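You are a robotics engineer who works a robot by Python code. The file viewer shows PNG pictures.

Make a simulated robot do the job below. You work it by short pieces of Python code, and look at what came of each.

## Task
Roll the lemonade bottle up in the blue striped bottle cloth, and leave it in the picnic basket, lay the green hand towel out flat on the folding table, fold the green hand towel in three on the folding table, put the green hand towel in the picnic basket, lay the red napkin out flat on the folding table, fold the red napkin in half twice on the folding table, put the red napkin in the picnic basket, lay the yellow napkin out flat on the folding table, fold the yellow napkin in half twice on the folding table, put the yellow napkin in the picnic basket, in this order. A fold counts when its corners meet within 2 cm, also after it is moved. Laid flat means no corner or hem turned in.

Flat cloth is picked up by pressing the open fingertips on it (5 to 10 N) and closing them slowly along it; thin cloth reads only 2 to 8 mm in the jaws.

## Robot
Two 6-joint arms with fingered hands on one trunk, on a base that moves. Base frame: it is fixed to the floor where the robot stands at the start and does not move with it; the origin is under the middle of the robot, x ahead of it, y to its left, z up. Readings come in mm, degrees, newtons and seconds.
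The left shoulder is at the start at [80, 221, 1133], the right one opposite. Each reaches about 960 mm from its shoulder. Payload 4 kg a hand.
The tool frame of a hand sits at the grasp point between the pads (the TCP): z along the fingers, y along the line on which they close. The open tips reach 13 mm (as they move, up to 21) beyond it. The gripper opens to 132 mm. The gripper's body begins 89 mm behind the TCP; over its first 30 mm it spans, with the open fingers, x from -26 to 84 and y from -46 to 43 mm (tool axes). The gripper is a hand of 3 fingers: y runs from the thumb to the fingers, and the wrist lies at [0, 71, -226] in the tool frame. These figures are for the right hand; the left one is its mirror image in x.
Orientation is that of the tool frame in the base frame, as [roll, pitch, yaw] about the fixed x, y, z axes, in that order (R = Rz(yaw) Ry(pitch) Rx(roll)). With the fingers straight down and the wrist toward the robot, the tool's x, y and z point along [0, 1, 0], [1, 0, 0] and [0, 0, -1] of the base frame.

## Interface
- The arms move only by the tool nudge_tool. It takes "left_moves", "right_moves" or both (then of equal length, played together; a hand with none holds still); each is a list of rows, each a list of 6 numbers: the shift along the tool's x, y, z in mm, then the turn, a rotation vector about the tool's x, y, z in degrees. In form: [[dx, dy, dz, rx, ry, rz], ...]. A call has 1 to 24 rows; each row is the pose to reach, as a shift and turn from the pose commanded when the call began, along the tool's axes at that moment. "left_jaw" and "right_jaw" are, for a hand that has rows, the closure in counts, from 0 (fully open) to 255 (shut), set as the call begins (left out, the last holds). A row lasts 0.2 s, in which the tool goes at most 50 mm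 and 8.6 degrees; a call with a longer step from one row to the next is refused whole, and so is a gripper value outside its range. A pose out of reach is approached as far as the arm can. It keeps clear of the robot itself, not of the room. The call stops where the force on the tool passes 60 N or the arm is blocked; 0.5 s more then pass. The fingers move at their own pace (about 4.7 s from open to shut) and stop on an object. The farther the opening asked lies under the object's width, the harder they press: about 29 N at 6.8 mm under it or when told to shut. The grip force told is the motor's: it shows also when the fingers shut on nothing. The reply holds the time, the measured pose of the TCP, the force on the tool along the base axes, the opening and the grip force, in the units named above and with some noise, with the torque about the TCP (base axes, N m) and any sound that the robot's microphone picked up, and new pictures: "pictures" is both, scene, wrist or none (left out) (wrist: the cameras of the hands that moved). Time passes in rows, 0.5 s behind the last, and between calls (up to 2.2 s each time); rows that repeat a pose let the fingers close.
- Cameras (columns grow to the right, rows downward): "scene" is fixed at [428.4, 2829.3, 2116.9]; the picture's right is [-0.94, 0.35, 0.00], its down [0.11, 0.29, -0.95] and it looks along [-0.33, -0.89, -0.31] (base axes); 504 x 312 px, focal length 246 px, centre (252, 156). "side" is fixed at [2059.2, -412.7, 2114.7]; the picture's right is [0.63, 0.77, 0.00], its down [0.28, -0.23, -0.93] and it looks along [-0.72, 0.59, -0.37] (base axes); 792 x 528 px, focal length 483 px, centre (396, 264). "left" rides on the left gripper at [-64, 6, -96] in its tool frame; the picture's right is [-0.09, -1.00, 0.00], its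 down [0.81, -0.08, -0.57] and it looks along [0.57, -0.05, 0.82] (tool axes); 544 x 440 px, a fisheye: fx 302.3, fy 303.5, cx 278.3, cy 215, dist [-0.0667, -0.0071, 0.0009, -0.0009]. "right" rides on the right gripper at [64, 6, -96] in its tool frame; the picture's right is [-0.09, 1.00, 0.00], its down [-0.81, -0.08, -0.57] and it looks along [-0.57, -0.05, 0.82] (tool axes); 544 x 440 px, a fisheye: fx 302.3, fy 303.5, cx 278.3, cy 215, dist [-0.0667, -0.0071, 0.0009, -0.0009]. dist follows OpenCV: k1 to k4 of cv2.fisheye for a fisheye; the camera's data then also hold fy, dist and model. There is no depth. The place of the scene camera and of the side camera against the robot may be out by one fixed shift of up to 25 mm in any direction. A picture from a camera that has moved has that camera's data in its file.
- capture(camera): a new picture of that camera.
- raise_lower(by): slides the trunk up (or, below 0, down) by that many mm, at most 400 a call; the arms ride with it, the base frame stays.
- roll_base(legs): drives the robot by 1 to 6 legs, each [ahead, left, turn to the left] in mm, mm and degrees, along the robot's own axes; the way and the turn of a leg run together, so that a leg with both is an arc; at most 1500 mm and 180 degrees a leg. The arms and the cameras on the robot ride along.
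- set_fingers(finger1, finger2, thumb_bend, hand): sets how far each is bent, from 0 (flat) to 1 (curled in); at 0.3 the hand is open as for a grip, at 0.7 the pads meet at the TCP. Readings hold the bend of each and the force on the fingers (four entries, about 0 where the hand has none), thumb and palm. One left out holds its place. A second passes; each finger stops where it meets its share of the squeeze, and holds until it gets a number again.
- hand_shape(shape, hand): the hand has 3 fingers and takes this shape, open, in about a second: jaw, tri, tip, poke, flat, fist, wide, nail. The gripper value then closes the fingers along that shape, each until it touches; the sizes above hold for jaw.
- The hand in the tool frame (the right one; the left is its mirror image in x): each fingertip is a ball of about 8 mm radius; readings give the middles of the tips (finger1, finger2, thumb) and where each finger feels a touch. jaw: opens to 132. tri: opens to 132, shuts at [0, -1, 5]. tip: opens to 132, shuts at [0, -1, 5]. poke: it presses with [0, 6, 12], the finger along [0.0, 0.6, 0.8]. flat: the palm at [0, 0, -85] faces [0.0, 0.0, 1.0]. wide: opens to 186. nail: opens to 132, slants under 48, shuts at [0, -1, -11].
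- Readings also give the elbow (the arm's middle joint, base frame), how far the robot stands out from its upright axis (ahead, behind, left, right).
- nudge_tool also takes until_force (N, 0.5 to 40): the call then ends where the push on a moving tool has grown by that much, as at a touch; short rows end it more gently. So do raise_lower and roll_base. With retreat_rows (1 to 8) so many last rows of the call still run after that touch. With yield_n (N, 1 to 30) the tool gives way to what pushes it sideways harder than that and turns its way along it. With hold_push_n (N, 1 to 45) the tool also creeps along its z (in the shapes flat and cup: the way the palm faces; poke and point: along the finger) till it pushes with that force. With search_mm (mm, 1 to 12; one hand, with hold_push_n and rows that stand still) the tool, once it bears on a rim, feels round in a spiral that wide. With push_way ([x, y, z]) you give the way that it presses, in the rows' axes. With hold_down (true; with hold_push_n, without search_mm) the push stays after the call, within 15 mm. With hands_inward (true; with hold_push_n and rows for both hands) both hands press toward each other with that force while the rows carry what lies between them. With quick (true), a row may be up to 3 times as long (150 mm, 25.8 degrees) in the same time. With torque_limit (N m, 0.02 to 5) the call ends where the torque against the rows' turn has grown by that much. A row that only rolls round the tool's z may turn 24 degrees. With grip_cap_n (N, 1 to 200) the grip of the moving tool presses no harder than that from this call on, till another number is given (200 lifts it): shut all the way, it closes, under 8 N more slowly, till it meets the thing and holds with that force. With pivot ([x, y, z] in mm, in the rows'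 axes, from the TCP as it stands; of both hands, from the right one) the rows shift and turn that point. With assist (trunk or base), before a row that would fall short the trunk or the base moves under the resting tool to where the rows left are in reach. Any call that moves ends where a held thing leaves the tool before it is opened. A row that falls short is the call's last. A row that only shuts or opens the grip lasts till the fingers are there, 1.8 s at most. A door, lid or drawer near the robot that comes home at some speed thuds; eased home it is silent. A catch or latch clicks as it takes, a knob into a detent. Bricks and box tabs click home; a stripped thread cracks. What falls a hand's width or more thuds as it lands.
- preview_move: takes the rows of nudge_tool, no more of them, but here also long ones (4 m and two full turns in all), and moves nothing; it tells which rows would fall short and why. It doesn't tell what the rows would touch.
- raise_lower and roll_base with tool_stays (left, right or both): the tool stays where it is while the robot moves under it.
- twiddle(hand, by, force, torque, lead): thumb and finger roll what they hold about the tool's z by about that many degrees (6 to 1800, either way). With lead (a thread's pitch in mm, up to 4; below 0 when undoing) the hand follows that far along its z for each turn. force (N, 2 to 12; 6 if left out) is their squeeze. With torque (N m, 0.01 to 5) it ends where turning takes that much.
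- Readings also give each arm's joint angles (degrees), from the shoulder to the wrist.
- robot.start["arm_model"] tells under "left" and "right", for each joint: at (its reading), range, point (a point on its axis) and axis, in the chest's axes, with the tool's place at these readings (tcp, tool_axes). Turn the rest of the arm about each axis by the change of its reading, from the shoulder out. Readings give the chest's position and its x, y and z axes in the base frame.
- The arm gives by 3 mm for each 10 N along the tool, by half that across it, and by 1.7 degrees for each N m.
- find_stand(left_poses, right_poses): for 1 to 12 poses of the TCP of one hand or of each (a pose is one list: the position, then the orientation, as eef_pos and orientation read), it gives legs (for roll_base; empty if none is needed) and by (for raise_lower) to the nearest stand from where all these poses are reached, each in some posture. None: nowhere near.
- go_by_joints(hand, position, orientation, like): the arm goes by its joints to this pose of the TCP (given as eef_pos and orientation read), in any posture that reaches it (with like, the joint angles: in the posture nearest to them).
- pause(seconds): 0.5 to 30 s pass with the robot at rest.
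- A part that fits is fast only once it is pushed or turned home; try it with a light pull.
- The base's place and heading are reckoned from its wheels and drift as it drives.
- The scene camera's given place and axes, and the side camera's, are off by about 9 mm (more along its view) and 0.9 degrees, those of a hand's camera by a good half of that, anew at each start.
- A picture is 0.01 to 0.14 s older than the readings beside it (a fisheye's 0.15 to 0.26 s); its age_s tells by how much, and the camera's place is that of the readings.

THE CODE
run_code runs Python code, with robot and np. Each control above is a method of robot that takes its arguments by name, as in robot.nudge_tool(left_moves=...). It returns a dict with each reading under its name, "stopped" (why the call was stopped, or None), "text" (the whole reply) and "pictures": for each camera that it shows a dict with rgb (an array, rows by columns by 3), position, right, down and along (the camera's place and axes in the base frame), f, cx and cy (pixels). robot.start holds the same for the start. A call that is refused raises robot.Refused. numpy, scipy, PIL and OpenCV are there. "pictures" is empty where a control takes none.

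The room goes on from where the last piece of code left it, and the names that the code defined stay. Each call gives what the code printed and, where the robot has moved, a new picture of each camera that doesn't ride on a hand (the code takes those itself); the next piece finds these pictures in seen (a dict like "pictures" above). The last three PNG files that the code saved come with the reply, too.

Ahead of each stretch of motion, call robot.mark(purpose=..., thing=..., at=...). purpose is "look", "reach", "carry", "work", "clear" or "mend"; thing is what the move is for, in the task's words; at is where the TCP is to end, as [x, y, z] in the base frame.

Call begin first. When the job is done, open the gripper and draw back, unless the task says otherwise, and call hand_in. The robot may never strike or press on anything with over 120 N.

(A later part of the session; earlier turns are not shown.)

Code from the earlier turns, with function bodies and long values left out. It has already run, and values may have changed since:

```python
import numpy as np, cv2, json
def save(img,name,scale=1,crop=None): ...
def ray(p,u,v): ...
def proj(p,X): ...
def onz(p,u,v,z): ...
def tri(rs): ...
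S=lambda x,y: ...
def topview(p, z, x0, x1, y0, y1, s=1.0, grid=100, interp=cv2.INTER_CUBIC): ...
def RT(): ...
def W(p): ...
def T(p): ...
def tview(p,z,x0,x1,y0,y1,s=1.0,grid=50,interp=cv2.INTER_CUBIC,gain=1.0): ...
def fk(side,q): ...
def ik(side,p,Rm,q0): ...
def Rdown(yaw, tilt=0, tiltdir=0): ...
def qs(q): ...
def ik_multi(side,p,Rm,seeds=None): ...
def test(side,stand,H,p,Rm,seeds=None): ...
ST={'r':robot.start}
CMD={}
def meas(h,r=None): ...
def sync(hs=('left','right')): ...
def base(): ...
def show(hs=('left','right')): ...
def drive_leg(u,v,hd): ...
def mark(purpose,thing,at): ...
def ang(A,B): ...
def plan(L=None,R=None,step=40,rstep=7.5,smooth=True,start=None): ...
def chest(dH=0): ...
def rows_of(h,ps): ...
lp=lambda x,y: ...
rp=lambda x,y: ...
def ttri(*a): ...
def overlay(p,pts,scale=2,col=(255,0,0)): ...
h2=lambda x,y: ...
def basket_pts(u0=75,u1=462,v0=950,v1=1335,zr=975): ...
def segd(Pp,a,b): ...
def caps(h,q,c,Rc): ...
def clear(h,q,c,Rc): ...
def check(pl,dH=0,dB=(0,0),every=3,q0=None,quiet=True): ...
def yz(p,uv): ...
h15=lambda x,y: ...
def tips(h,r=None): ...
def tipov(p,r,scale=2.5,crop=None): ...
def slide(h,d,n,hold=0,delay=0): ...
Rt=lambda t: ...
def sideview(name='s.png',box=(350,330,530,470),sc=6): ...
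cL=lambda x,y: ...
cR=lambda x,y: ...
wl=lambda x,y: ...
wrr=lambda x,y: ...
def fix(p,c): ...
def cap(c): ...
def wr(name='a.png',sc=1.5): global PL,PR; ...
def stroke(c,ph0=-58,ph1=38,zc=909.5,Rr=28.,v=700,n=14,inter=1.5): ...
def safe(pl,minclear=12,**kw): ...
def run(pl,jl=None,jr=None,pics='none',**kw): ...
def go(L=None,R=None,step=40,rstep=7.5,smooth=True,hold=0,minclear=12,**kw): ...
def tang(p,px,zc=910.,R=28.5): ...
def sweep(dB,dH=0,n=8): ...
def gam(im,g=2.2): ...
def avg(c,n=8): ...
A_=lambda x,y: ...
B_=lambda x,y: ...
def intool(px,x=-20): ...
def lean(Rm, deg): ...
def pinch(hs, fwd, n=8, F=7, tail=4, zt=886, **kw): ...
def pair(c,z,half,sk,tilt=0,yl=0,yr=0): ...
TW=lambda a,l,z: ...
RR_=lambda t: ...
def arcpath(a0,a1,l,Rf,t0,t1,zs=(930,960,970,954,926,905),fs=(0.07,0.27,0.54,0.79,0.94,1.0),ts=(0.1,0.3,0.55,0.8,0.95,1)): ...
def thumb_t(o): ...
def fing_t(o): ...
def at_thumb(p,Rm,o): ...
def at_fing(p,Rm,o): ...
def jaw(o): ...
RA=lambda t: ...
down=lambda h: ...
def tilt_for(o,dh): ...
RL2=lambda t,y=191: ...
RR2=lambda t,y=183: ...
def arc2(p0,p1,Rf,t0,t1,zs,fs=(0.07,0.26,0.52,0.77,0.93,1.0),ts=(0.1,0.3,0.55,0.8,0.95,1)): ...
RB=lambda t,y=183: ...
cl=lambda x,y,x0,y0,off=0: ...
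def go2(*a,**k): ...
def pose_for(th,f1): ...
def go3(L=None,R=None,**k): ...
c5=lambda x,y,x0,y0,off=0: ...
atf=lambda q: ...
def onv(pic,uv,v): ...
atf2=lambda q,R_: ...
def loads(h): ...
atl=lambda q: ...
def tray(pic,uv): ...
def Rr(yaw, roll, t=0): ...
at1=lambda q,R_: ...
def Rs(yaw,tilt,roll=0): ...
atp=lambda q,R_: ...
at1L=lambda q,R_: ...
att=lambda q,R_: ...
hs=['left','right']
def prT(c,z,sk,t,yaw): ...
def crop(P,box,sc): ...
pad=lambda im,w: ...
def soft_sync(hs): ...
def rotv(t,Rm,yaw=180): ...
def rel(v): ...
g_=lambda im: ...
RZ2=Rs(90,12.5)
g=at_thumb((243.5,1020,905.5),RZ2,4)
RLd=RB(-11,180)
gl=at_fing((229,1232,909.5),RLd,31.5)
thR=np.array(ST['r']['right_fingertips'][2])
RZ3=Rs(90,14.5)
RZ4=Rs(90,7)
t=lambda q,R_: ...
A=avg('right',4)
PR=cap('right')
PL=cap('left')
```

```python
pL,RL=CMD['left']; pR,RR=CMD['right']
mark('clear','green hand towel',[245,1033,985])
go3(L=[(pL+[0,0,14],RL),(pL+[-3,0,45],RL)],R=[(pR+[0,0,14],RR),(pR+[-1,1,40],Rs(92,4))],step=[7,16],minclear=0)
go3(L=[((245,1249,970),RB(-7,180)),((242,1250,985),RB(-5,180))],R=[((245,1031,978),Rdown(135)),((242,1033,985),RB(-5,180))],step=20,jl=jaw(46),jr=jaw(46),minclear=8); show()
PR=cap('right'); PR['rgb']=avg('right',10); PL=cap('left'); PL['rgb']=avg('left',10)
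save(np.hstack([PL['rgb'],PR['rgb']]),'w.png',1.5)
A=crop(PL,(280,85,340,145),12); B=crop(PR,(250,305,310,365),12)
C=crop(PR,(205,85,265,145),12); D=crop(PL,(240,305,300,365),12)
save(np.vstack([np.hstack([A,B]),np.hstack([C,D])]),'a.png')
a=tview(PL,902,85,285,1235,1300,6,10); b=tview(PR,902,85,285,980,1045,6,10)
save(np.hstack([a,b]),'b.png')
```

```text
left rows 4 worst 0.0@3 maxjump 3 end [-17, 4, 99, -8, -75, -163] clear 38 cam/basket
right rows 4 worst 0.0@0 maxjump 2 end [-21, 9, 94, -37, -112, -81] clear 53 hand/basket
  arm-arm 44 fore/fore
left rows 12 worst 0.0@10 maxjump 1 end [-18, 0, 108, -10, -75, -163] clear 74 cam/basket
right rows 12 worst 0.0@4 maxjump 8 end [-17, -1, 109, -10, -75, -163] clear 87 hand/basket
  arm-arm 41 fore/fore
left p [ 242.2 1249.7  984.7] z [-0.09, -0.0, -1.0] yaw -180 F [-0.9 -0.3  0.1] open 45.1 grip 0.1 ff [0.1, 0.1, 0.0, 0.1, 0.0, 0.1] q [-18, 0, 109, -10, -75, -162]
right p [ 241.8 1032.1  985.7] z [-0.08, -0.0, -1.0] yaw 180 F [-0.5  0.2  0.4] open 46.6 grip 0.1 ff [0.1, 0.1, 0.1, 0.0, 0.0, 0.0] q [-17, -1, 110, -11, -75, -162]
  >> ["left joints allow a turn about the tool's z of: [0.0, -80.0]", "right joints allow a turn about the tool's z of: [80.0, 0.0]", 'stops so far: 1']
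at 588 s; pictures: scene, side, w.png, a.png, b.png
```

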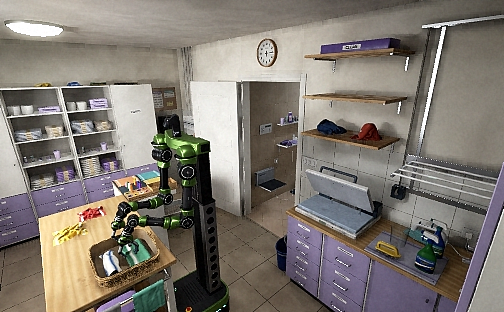

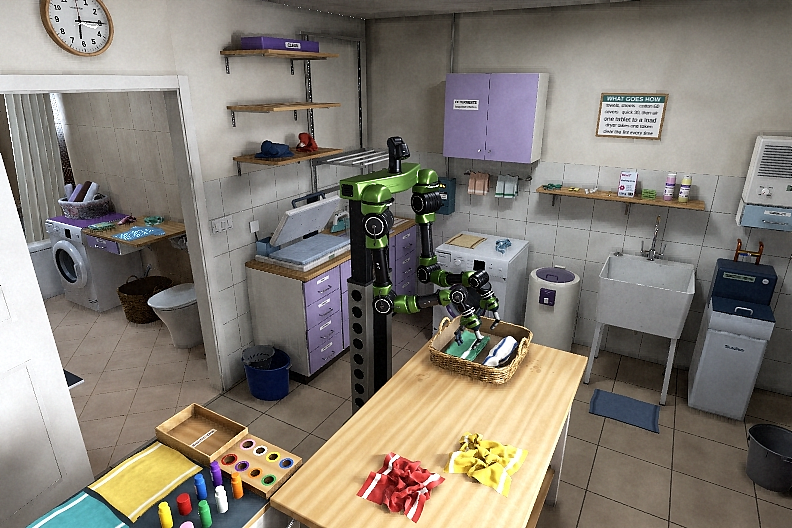

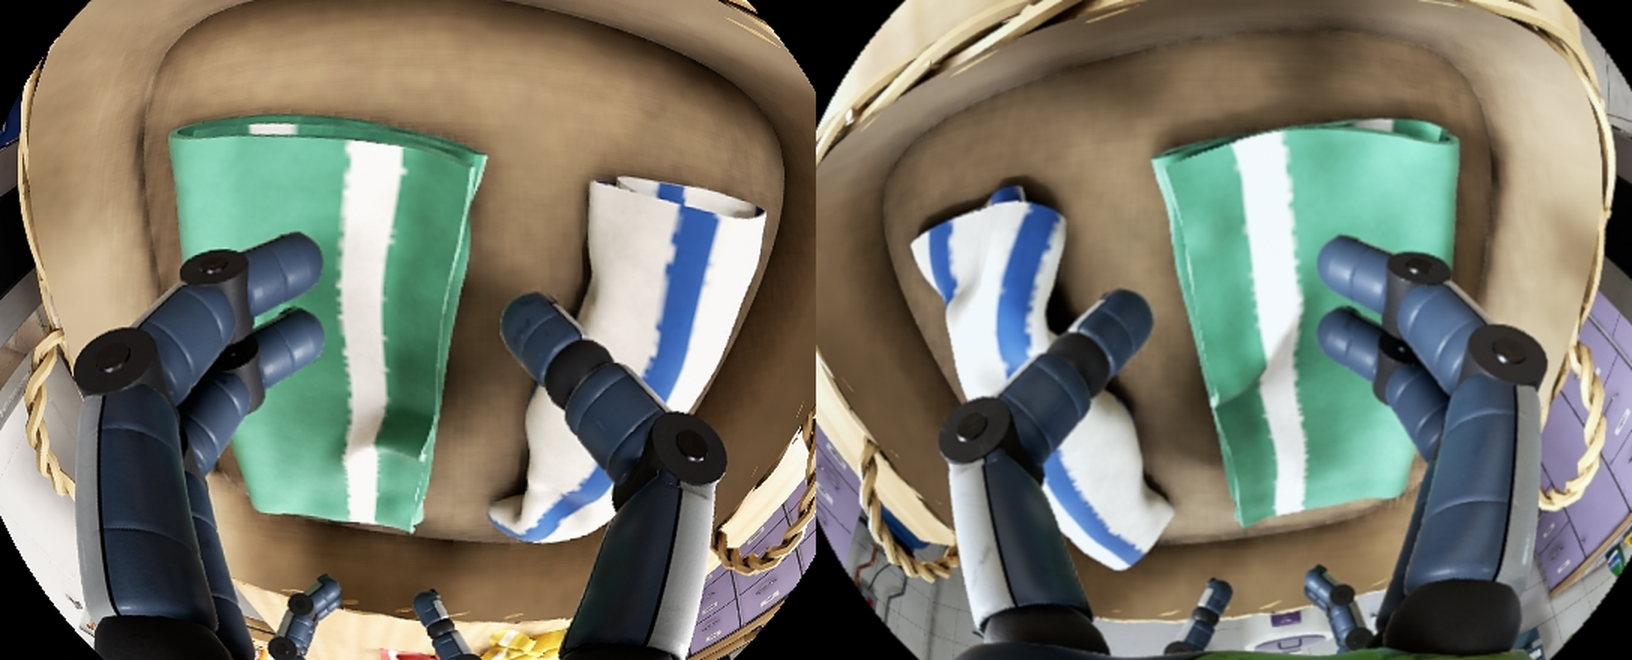

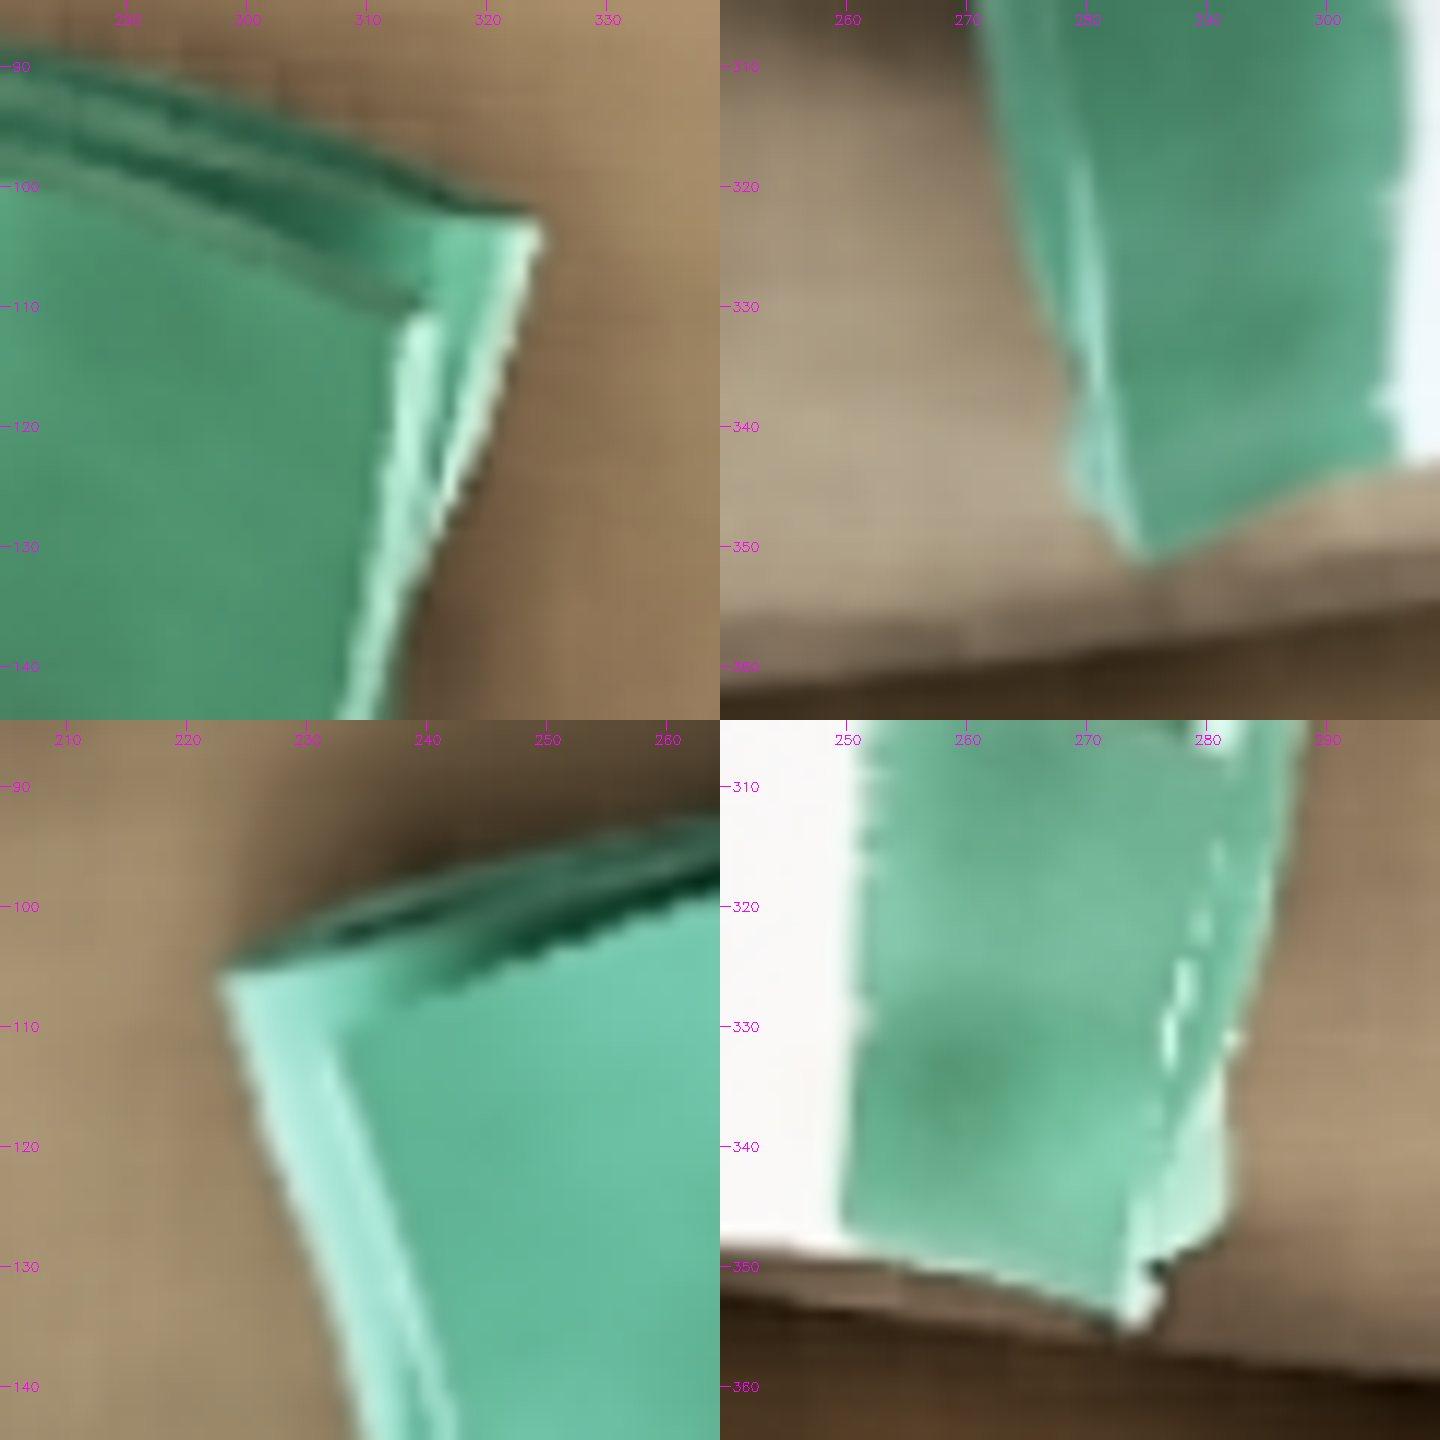

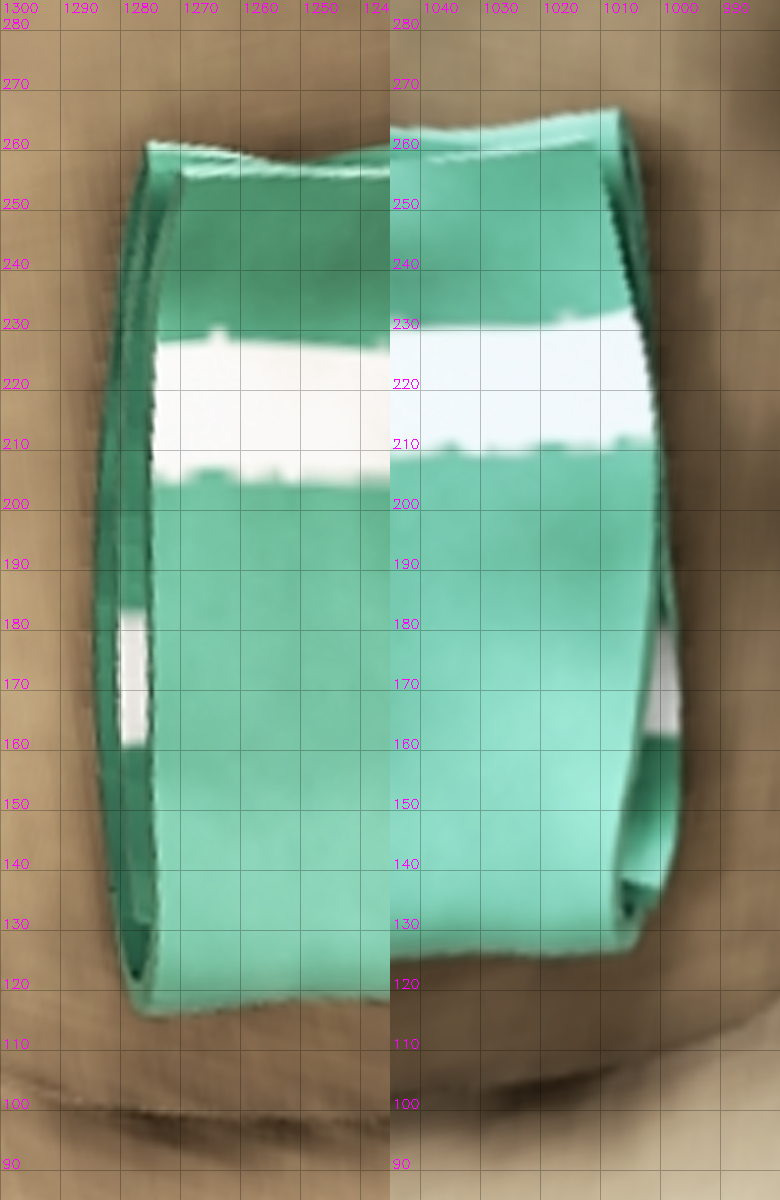

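```python
Lh=ttri((PL,(314.2,110.5)),(PR,(284.5,351)))[0]; La=ttri((PL,(322.8,102.8)),(PR,(279.3,345)))[0]
Rh=ttri((PR,(231.5,111)),(PL,(274.5,354.3)))[0]; Ra=ttri((PR,(224.8,105)),(PL,(281,345)))[0]
print(Lh,La,np.linalg.norm(Lh-La),np.linalg.norm((Lh-La)[:2]))
print(Rh,Ra,np.linalg.norm(Rh-Ra),np.linalg.norm((Rh-Ra)[:2]))
ps=cap('side'); ps['rgb']=avg('side',16)
pc_=cap('scene'); pc_['rgb']=avg('scene',16)
save(np.hstack([tview(ps,886,150,720,80,700,1.5,50),tview(pc_,886,150,720,80,700,1.5,50)]),'b.png')
save(ps['rgb'],'a.png',7,(345,420,540,528))
```

```text
[ 253.1 1273.5  916.2] [ 258.2 1276.4  905.4] 12.29140133662319 5.9202922554231865
[ 261.  1008.4  913. ] [ 266.8 1007.5  898.5] 15.691888162749557 5.8480915174085455
at 588 s; pictures: b.png, a.png
```

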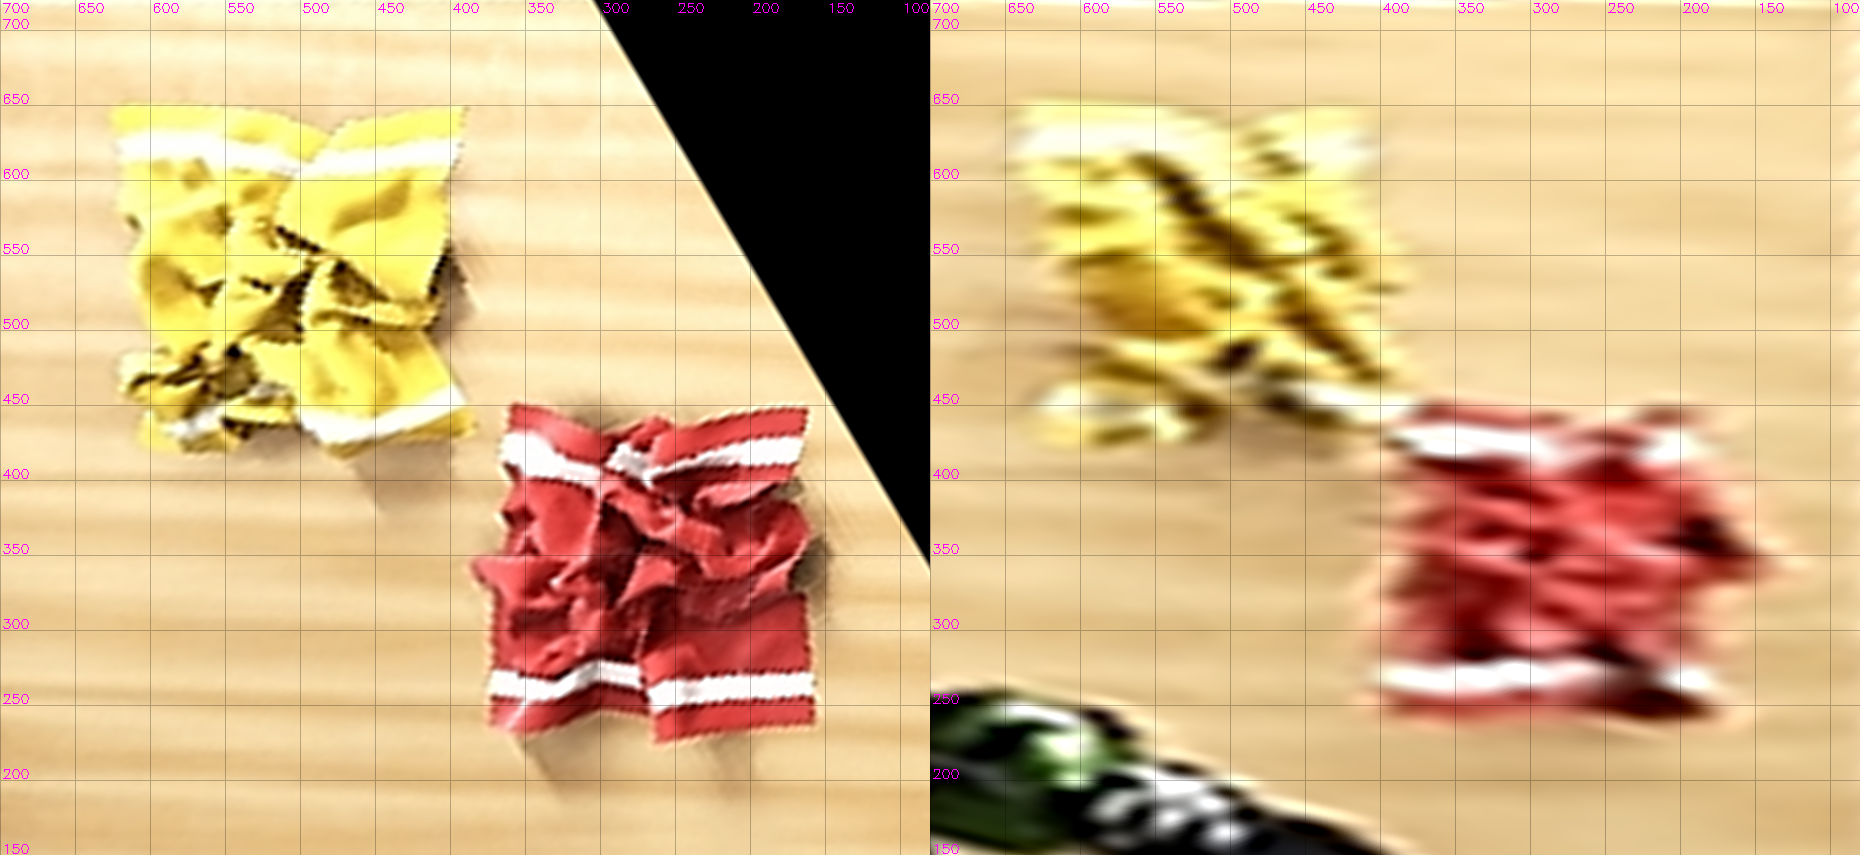

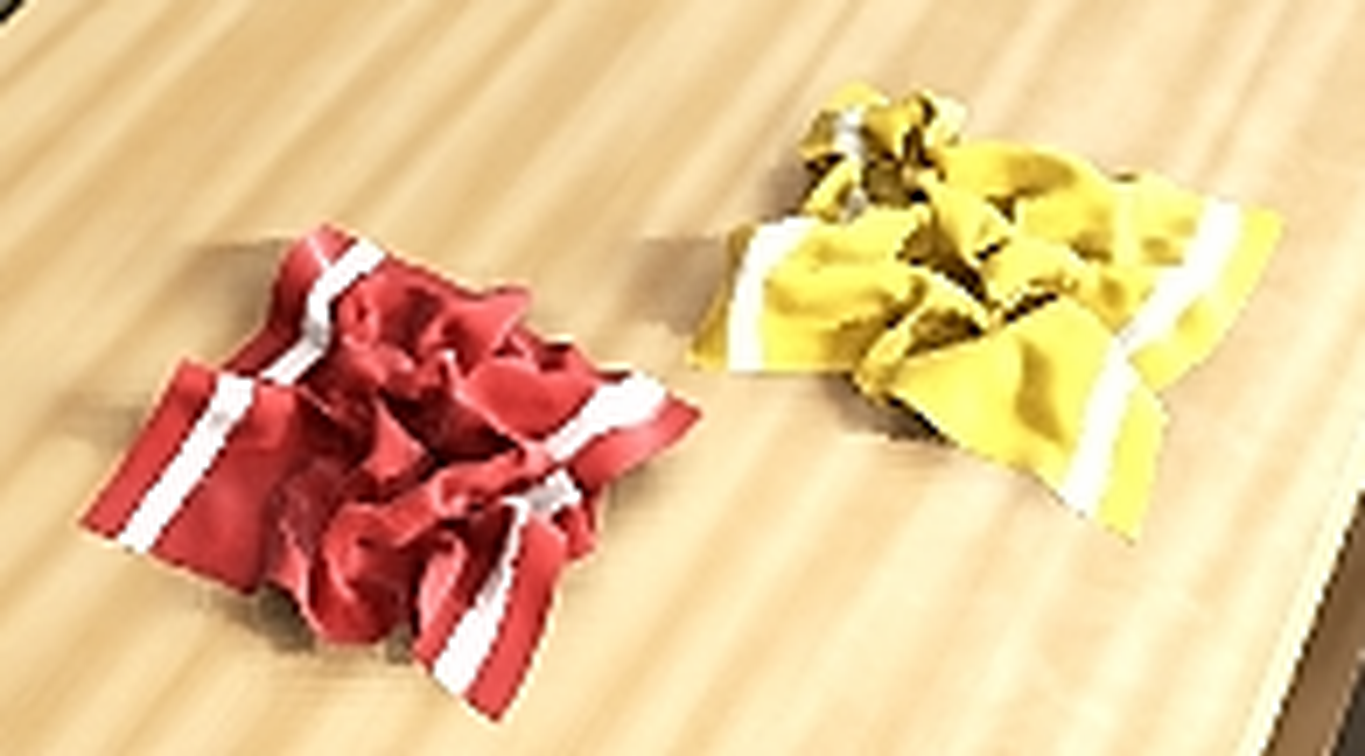

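```python
B0=(-245,555)
for H in (1440,1470,1500):
    print('H',H)
    print(' pickL',test('left',B0,H,(278,347,895),RB(0,180)))
    for y in (145,150,155): print(' pickR',y,test('right',B0,H,(277,190,895),RB(0,y)))
    print(' liftL',test('left',B0,H,(320,400,1140),RB(10,180)))
    print(' liftR',test('right',B0,H,(320,180,1140),RB(10,148)))
    print(' tdL',test('left',B0,H,(325,890,1110),RB(10,210)))
    print(' tdR',test('right',B0,H,(435,700,1110),RB(10,180)))
    print(' endL',test('left',B0,H,(95,745,895),RB(0,210)))
    print(' endR',test('right',B0,H,(205,555,895),RB(0,180)))
save(np.hstack([ps['rgb'][330:528,0:420]]),'a.png',3)
```

```text
H 1440
 pickL [-49, 31, 62, -31, -68, -126] e=0 elbow=[ -18.  606. 1139.]
 pickR 145 [15, 3, 102, -14, -67, -159] e=0 elbow=[-109.  319. 1068.]
 pickR 150 [16, 3, 102, -10, -66, -165] e=0 elbow=[-111.  319. 1068.]
 pickR 155 [17, 3, 102, -6, -66, -171] e=0 elbow=[-113.  318. 1068.]
 liftL [-45, 35, 95, -33, -90, -147] e=0 elbow=[   9.  601. 1157.]
 liftR [14, 20, 122, -14, -94, -169] e=0 elbow=[  -5.  295. 1103.]
 tdL [8, 17, 121, -16, -90, -166] e=0 elbow=[ -24.  797. 1092.]
 tdR [-37, 45, 72, -28, -75, -146] e=0 elbow=[  67.  508. 1201.]
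 endL [-18, -26, 128, -30, -75, -131] e=0 elbow=[-291.  818. 1087.]
 endR [-36, -1, 106, -23, -73, -143] e=0 elbow=[-140.  354. 1065.]
H 1470
 pickL [-49, 32, 56, -33, -63, -122] e=0 elbow=[ -16.  604. 1171.]
 pickR 145 [15, 3, 97, -14, -63, -158] e=0 elbow=[-112.  320. 1098.]
 pickR 150 [16, 3, 98, -10, -61, -164] e=0 elbow=[-114.  320. 1098.]
 pickR 155 [17, 2, 98, -6, -61, -171] e=0 elbow=[-116.  319. 1097.]
 liftL [-45, 33, 93, -33, -87, -145] e=0 elbow=[   1.  610. 1177.]
 liftR [14, 17, 120, -14, -89, -168] e=0 elbow=[ -24.  300. 1124.]
 tdL [8, 14, 119, -16, -85, -164] e=0 elbow=[ -43.  795. 1115.]
 tdR [-37, 43, 70, -29, -71, -145] e=0 elbow=[  61.  503. 1222.]
 endL [-18, -26, 123, -31, -71, -128] e=0 elbow=[-293.  818. 1117.]
 endR [-36, -1, 102, -24, -68, -141] e=0 elbow=[-142.  352. 1095.]
H 1500
 pickL [-49, 33, 49, -35, -58, -119] e=0 elbow=[ -12.  598. 1207.]
 pickR 145 [15, 3, 92, -15, -58, -156] e=0 elbow=[-113.  320. 1128.]
 pickR 150 [16, 2, 93, -11, -57, -163] e=0 elbow=[-115.  320. 1127.]
 pickR 155 [17, 2, 93, -6, -56, -170] e=0 elbow=[-116.  319. 1127.]
 liftL [-45, 31, 92, -33, -84, -143] e=0 elbow=[  -7.  618. 1198.]
 liftR [14, 14, 118, -14, -84, -167] e=0 elbow=[ -42.  304. 1146.]
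 tdL [8, 11, 117, -17, -80, -163] e=0 elbow=[ -59.  792. 1139.]
 tdR [-37, 42, 67, -29, -68, -143] e=0 elbow=[  56.  500. 1246.]
 endL [-18, -26, 118, -32, -66, -125] e=0 elbow=[-292.  818. 1147.]
 endR [-36, -1, 97, -25, -64, -139] e=0 elbow=[-143.  352. 1125.]
at 588 s; pictures: a.png
```

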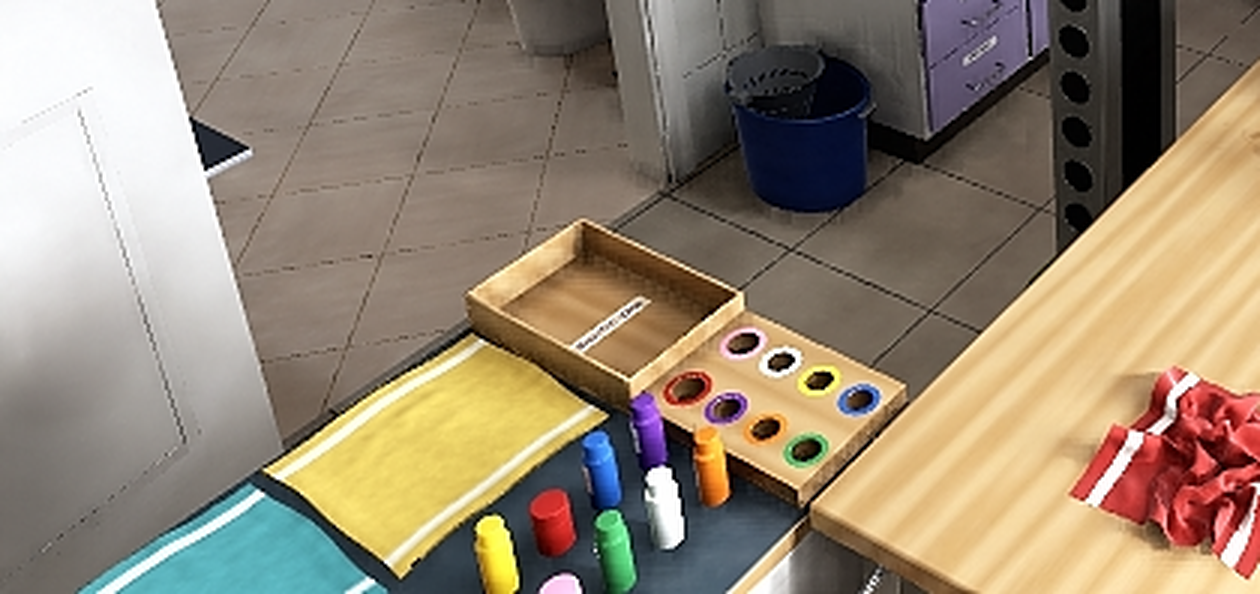

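```python
hL=(np.array([275,352,985.]),Rr(170,-4)); hR=(np.array([275,185,985.]),Rr(150,4))
mark('reach','red napkin',hR[0])
upL=(np.array([250,1215,1060.]),RB(0,178)); upR=(np.array([250,1000,1060.]),RB(0,172))
go([((245,1243,1025),RB(-3,180)),upL],[((245,1026,1025),RB(-3,178)),upR],step=30,minclear=15)
print(sweep((0,-585)))
assert sweep((0,-585))[0]>25
ST['r']=robot.roll_base(legs=[drive_leg(-245,555,0.3)]); sync(); show(); print(base())
go([((265,480,1040),Rr(174,-2)),hL],[((265,290,1040),Rr(161,2)),hR],step=35); show()
wr('a.png')
PL['rgb']=avg('left',4); PR['rgb']=avg('right',4)
save(np.hstack([tview(PL,886,200,470,130,410,3,20),tview(PR,886,200,470,130,410,3,20)]),'b.png')
```

```text
left rows 3 worst 0.0@2 maxjump 4 end [-24, 3, 117, -13, -82, -162] clear 130 cam/basket
right rows 3 worst 0.0@1 maxjump 4 end [-14, 0, 121, -14, -83, -161] clear 127 cam/basket
  arm-arm 88 fore/fore
(np.float64(137.2916268767196), 'left fore/basket')
left p [ 250.9  628.7 1059.9] z [-0.01, -0.0, -1.0] yaw 178 F [-0.5  0.2  0.5] open 45.1 grip 0.0 ff [0.0, 0.0, 0.0, 0.0, 0.0, 0.0] q [-24, 3, 117, -13, -82, -162]
right p [ 249.7  413.5 1061.3] z [0.0, -0.01, -1.0] yaw 171 F [ 0.2 -0.8 -0.1] open 46.6 grip 0.0 ff [0.0, 0.0, 0.1, 0.0, 0.0, 0.0] q [-14, 0, 121, -15, -83, -160]
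  >> ['stops so far: 1']
(np.float64(-243.58316769245891), np.float64(553.0660000550635), np.float64(0.3999999999999986))
left rows 9 worst 0.0@8 maxjump 8 end [-47, 26, 71, -23, -64, -138] clear 170 hand/table
right rows 9 worst 0.0@1 maxjump 4 end [20, 2, 105, -4, -67, -168] clear 170 hand/table
  arm-arm 44 fore/fore
left p [275.7 349.5 984.8] z [-0.01, -0.07, -1.0] yaw 170 F [-0.4  0.8  0.8] open 45.1 grip 0.1 ff [0.1, 0.0, 0.0, 0.1, 0.0, 0.0] q [-47, 26, 72, -22, -64, -138]
right p [275.1 182.9 984.6] z [0.03, 0.06, -1.0] yaw 150 F [ 0.4 -0.6 -0.7] open 46.6 grip 0.0 ff [0.0, 0.0, 0.0, 0.0, 0.0, 0.1] q [20, 2, 106, -4, -67, -168]
  >> ["left joints allow a turn about the tool's z of: [20.0, -100.0]", "right joints allow a turn about the tool's z of: [90.0, 0.0]", 'stops so far: 1']
at 596 s; pictures: scene, side, a.png, b.png
```

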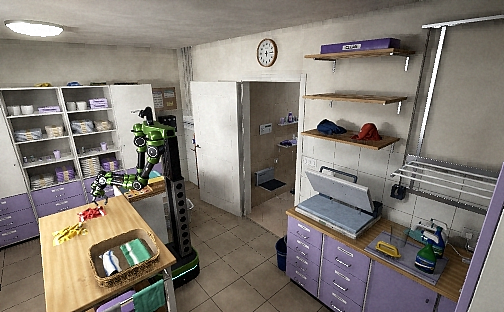

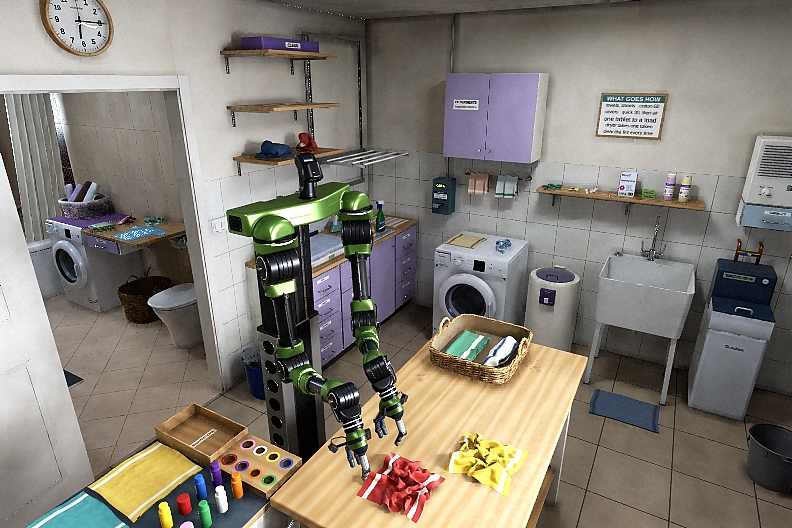

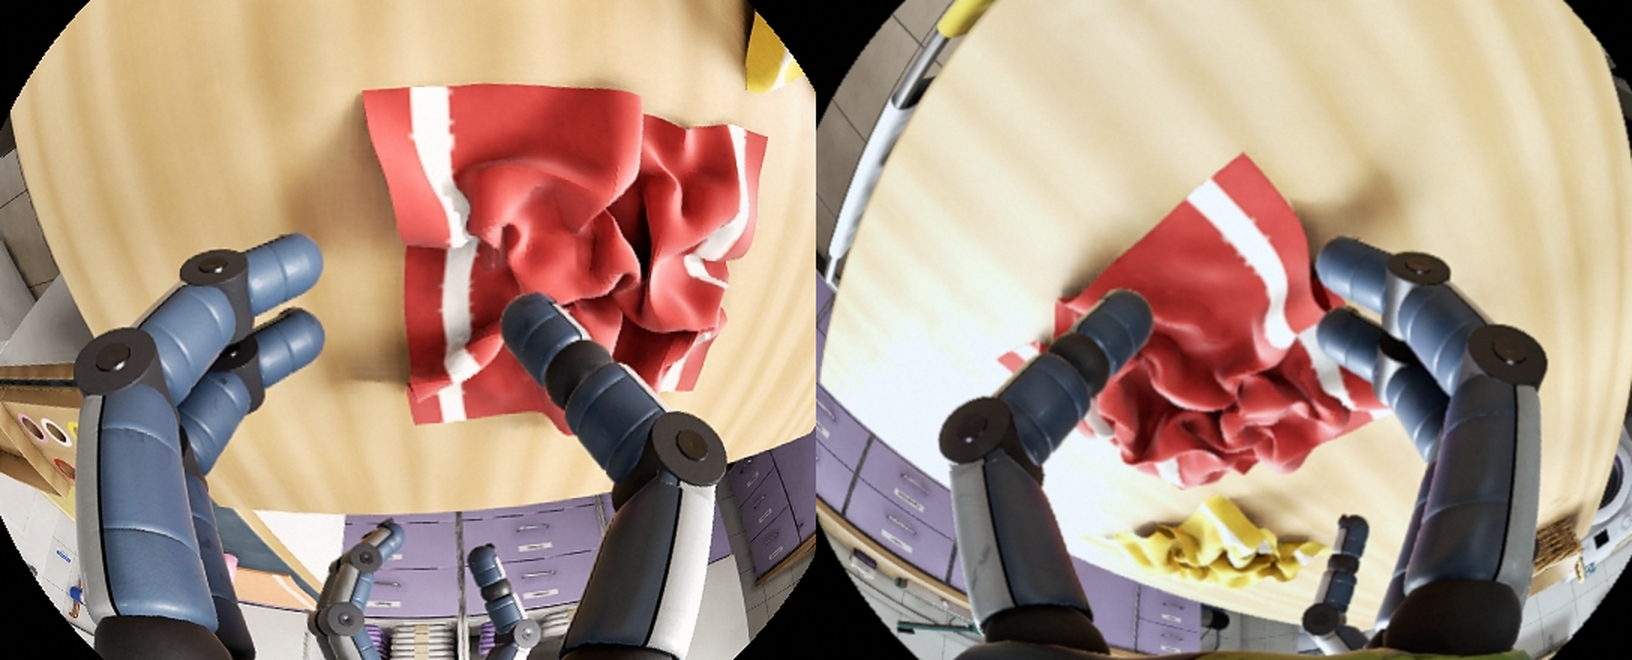

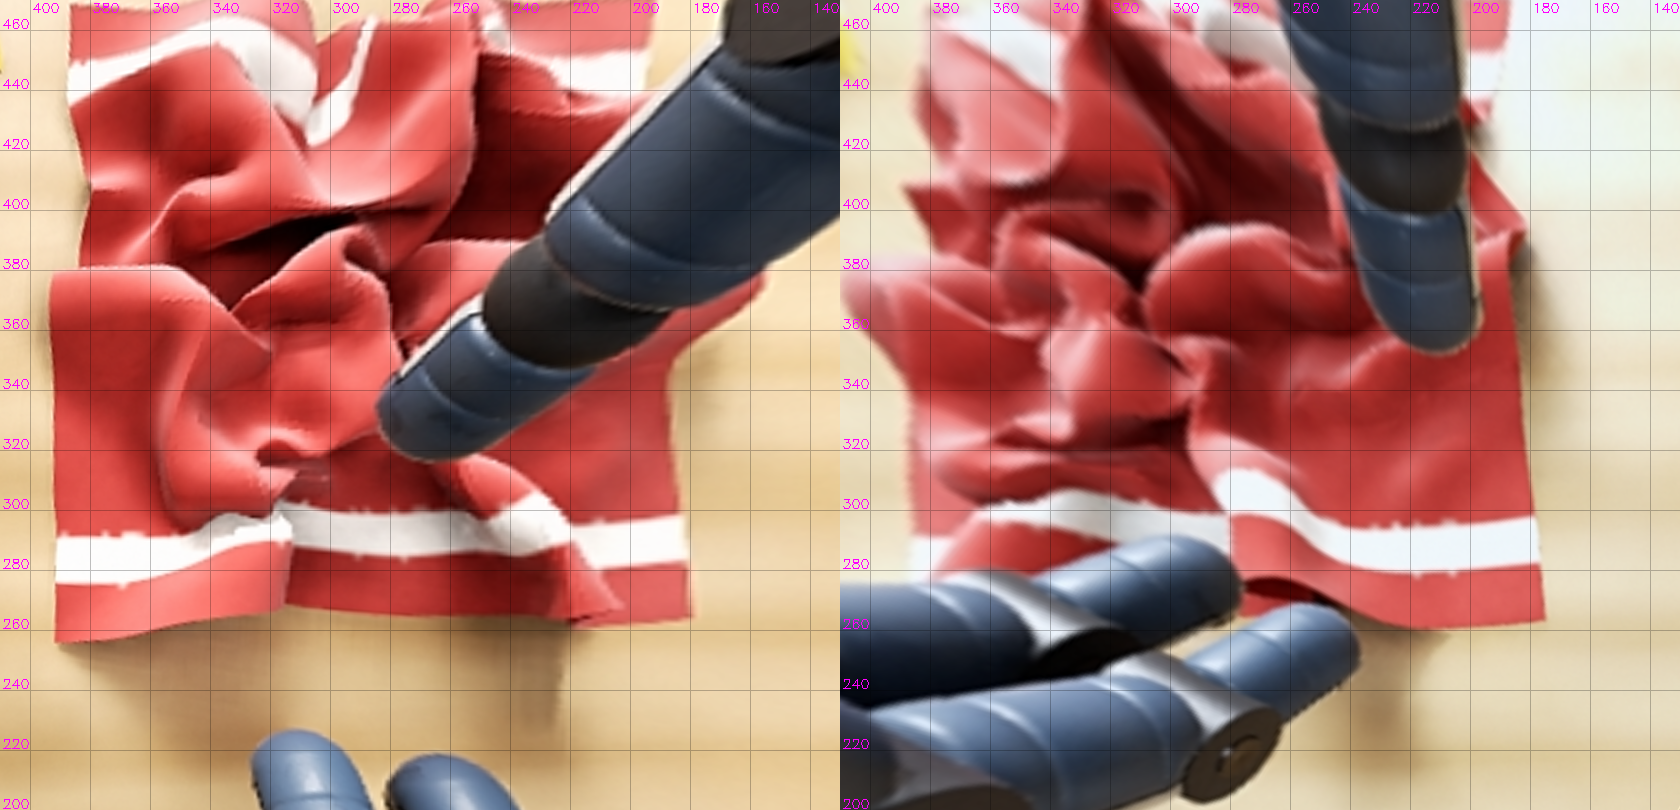

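```python
RLp=Rr(172,-3.5); RRp=Rr(150,3.5)
gL=(np.array([302,366,895.]),RLp); gR=(np.array([303,205.5,895.]),RRp)
mark('reach','red napkin',gR[0])
go([(gL[0]+[-6,-3,45],RLp),(gL[0]+[0,0,14],RLp)],[(gR[0]+[-6,-4,45],RRp),(gR[0]+[0,0,14],RRp)],step=[22,12],jl=jaw(46),jr=jaw(46),minclear=-14)
run(plan([(gL[0]-[0,0,8],RLp)],[(gR[0]-[0,0,8],RRp)],step=3),until_force=4)
run({h:[CMD[h]]*4 for h in hs},hold_push_n=7); soft_sync(hs); show(); print(tips('left'),tips('right'))
wr('a.png')
```

```text
left rows 6 worst 0.0@1 maxjump 4 end [-45, 30, 53, -26, -51, -132] clear 94 hand/table
right rows 6 worst 0.0@0 maxjump 4 end [15, 4, 90, -9, -55, -161] clear 94 hand/table
  arm-arm 35 fore/fore
left p [303.  363.5 895.1] z [-0.01, -0.06, -1.0] yaw 172 F [-2.1  1.3  7.6] open 45.8 grip 0.0 ff [0.1, 0.1, 0.0, 0.0, 0.1, 0.0] q [-45, 31, 49, -27, -48, -130]
right p [303.  204.4 895.3] z [0.03, 0.05, -1.0] yaw 150 F [-0.3 -0.6  6.1] open 46.7 grip 0.1 ff [0.2, 0.0, 0.0, 0.0, 0.0, 0.0] q [16, 4, 87, -9, -53, -161]
  >> ["left joints allow a turn about the tool's z of: [20.0, -40.0]", "right joints allow a turn about the tool's z of: [130.0, 0.0]", 'stops so far: 1']
[[273.  380.  889.1]
 [270.  355.2 890.4]
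 [334.5 359.3 890.8]] [[269.8 209.7 890. ]
 [281.6 230.7 891.6]
 [330.8 188.9 891.4]]
at 601 s; pictures: scene, side, a.png
```

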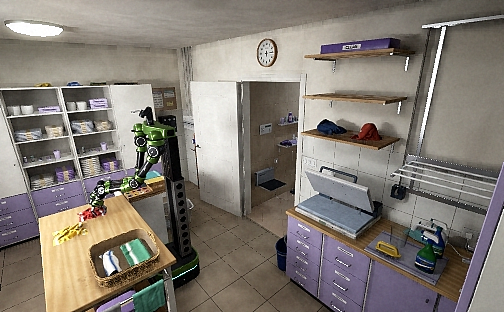

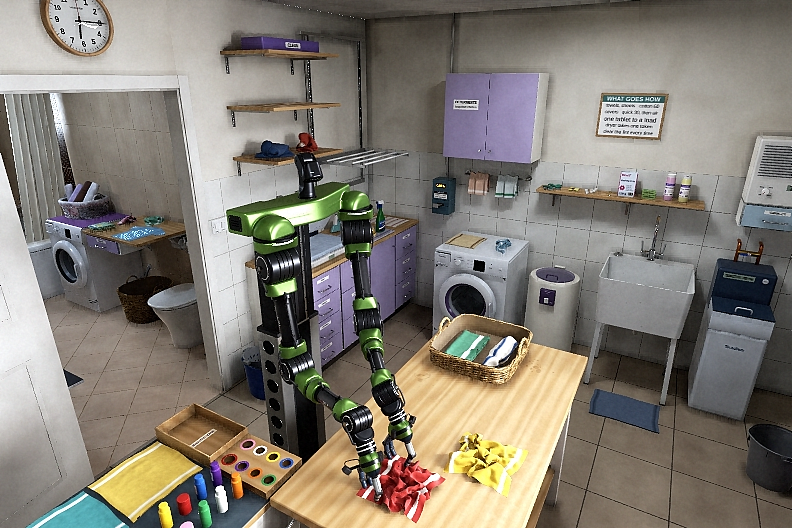

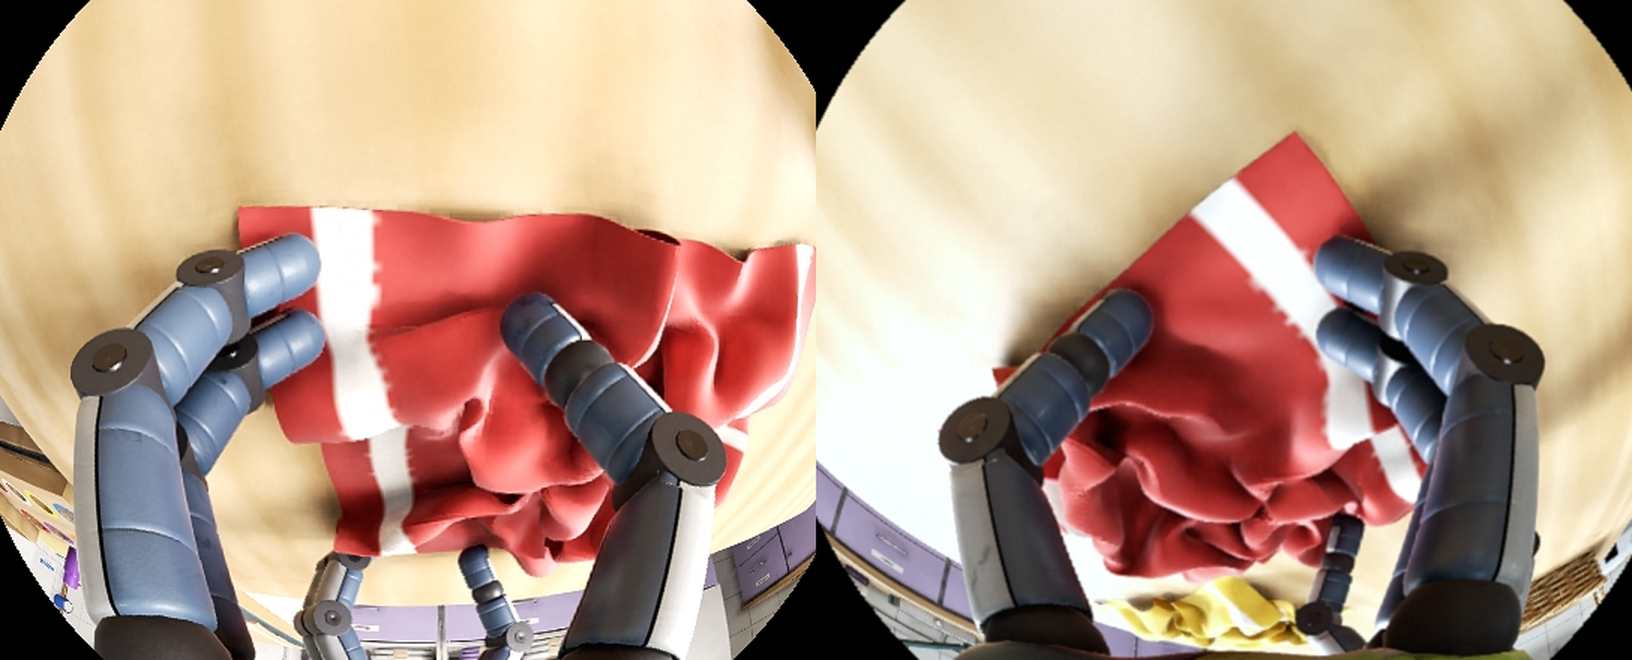

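```python
mark('work','red napkin',CMD['right'][0])
run({h:[CMD[h]]*11 for h in hs},hold_push_n=7,jl=255,jr=255); soft_sync(hs); show(); print(tips('left'),tips('right'))
wr('b.png')
pL=CMD['left'][0]; pR=CMD['right'][0]
mark('carry','red napkin',pR+[0,0,70])
go3([(pL+[0,0,15],RLp),(pL+[8,30,75],Rr(174,-2))],[(pR+[0,0,15],RRp),(pR+[8,0,75],Rr(150,2))],step=[8,18],minclear=-14); show()
wr('a.png')
```

```text
left p [303.7 363.1 894.8] z [-0.01, -0.06, -1.0] yaw 172 F [-1.1  1.1  7.7] open 0.0 grip 29.0 ff [0.1, 0.0, 0.1, 0.1, 0.1, 0.0] q [-45, 31, 49, -28, -48, -129]
right p [303.9 204.6 895.2] z [0.03, 0.05, -1.0] yaw 150 F [ 0.3 -1.6  7.1] open 0.0 grip 28.5 ff [0.1, 0.0, 0.0, 0.0, 0.0, 0.1] q [15, 4, 88, -9, -52, -161]
  >> ["left joints allow a turn about the tool's z of: [20.0, -40.0]", "right joints allow a turn about the tool's z of: [130.0, 0.0]", 'stops so far: 1']
[[301.6 374.7 889.7]
 [298.7 351.8 891. ]
 [310.8 362.5 890.9]] [[296.6 195.2 890.5]
 [308.  217.3 889.8]
 [309.9 202.2 892.3]]
left rows 6 worst 0.0@0 maxjump 5 end [-43, 27, 68, -24, -62, -138] clear 84 hand/table
right rows 6 worst 0.0@3 maxjump 3 end [14, 6, 97, -10, -64, -162] clear 84 hand/table
  arm-arm 32 fore/fore
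left p [310.7 394.1 966.1] z [-0.01, -0.04, -1.0] yaw 174 F [-0.3  0.3  0.3] open 0.0 grip 29.4 ff [0.0, 0.0, 0.0, 0.0, 0.1, 0.0] q [-43, 26, 69, -24, -62, -138]
right p [311.7 204.  966.1] z [0.01, 0.04, -1.0] yaw 150 F [ 0.5 -0.6 -1.1] open 0.0 grip 29.0 ff [0.0, 0.0, 0.0, 0.1, 0.0, 0.0] q [14, 6, 97, -10, -65, -162]
  >> ["left joints allow a turn about the tool's z of: [20.0, -80.0]", "right joints allow a turn about the tool's z of: [100.0, 0.0]", 'stops so far: 1']
at 609 s; pictures: scene, side, b.png, a.png
```

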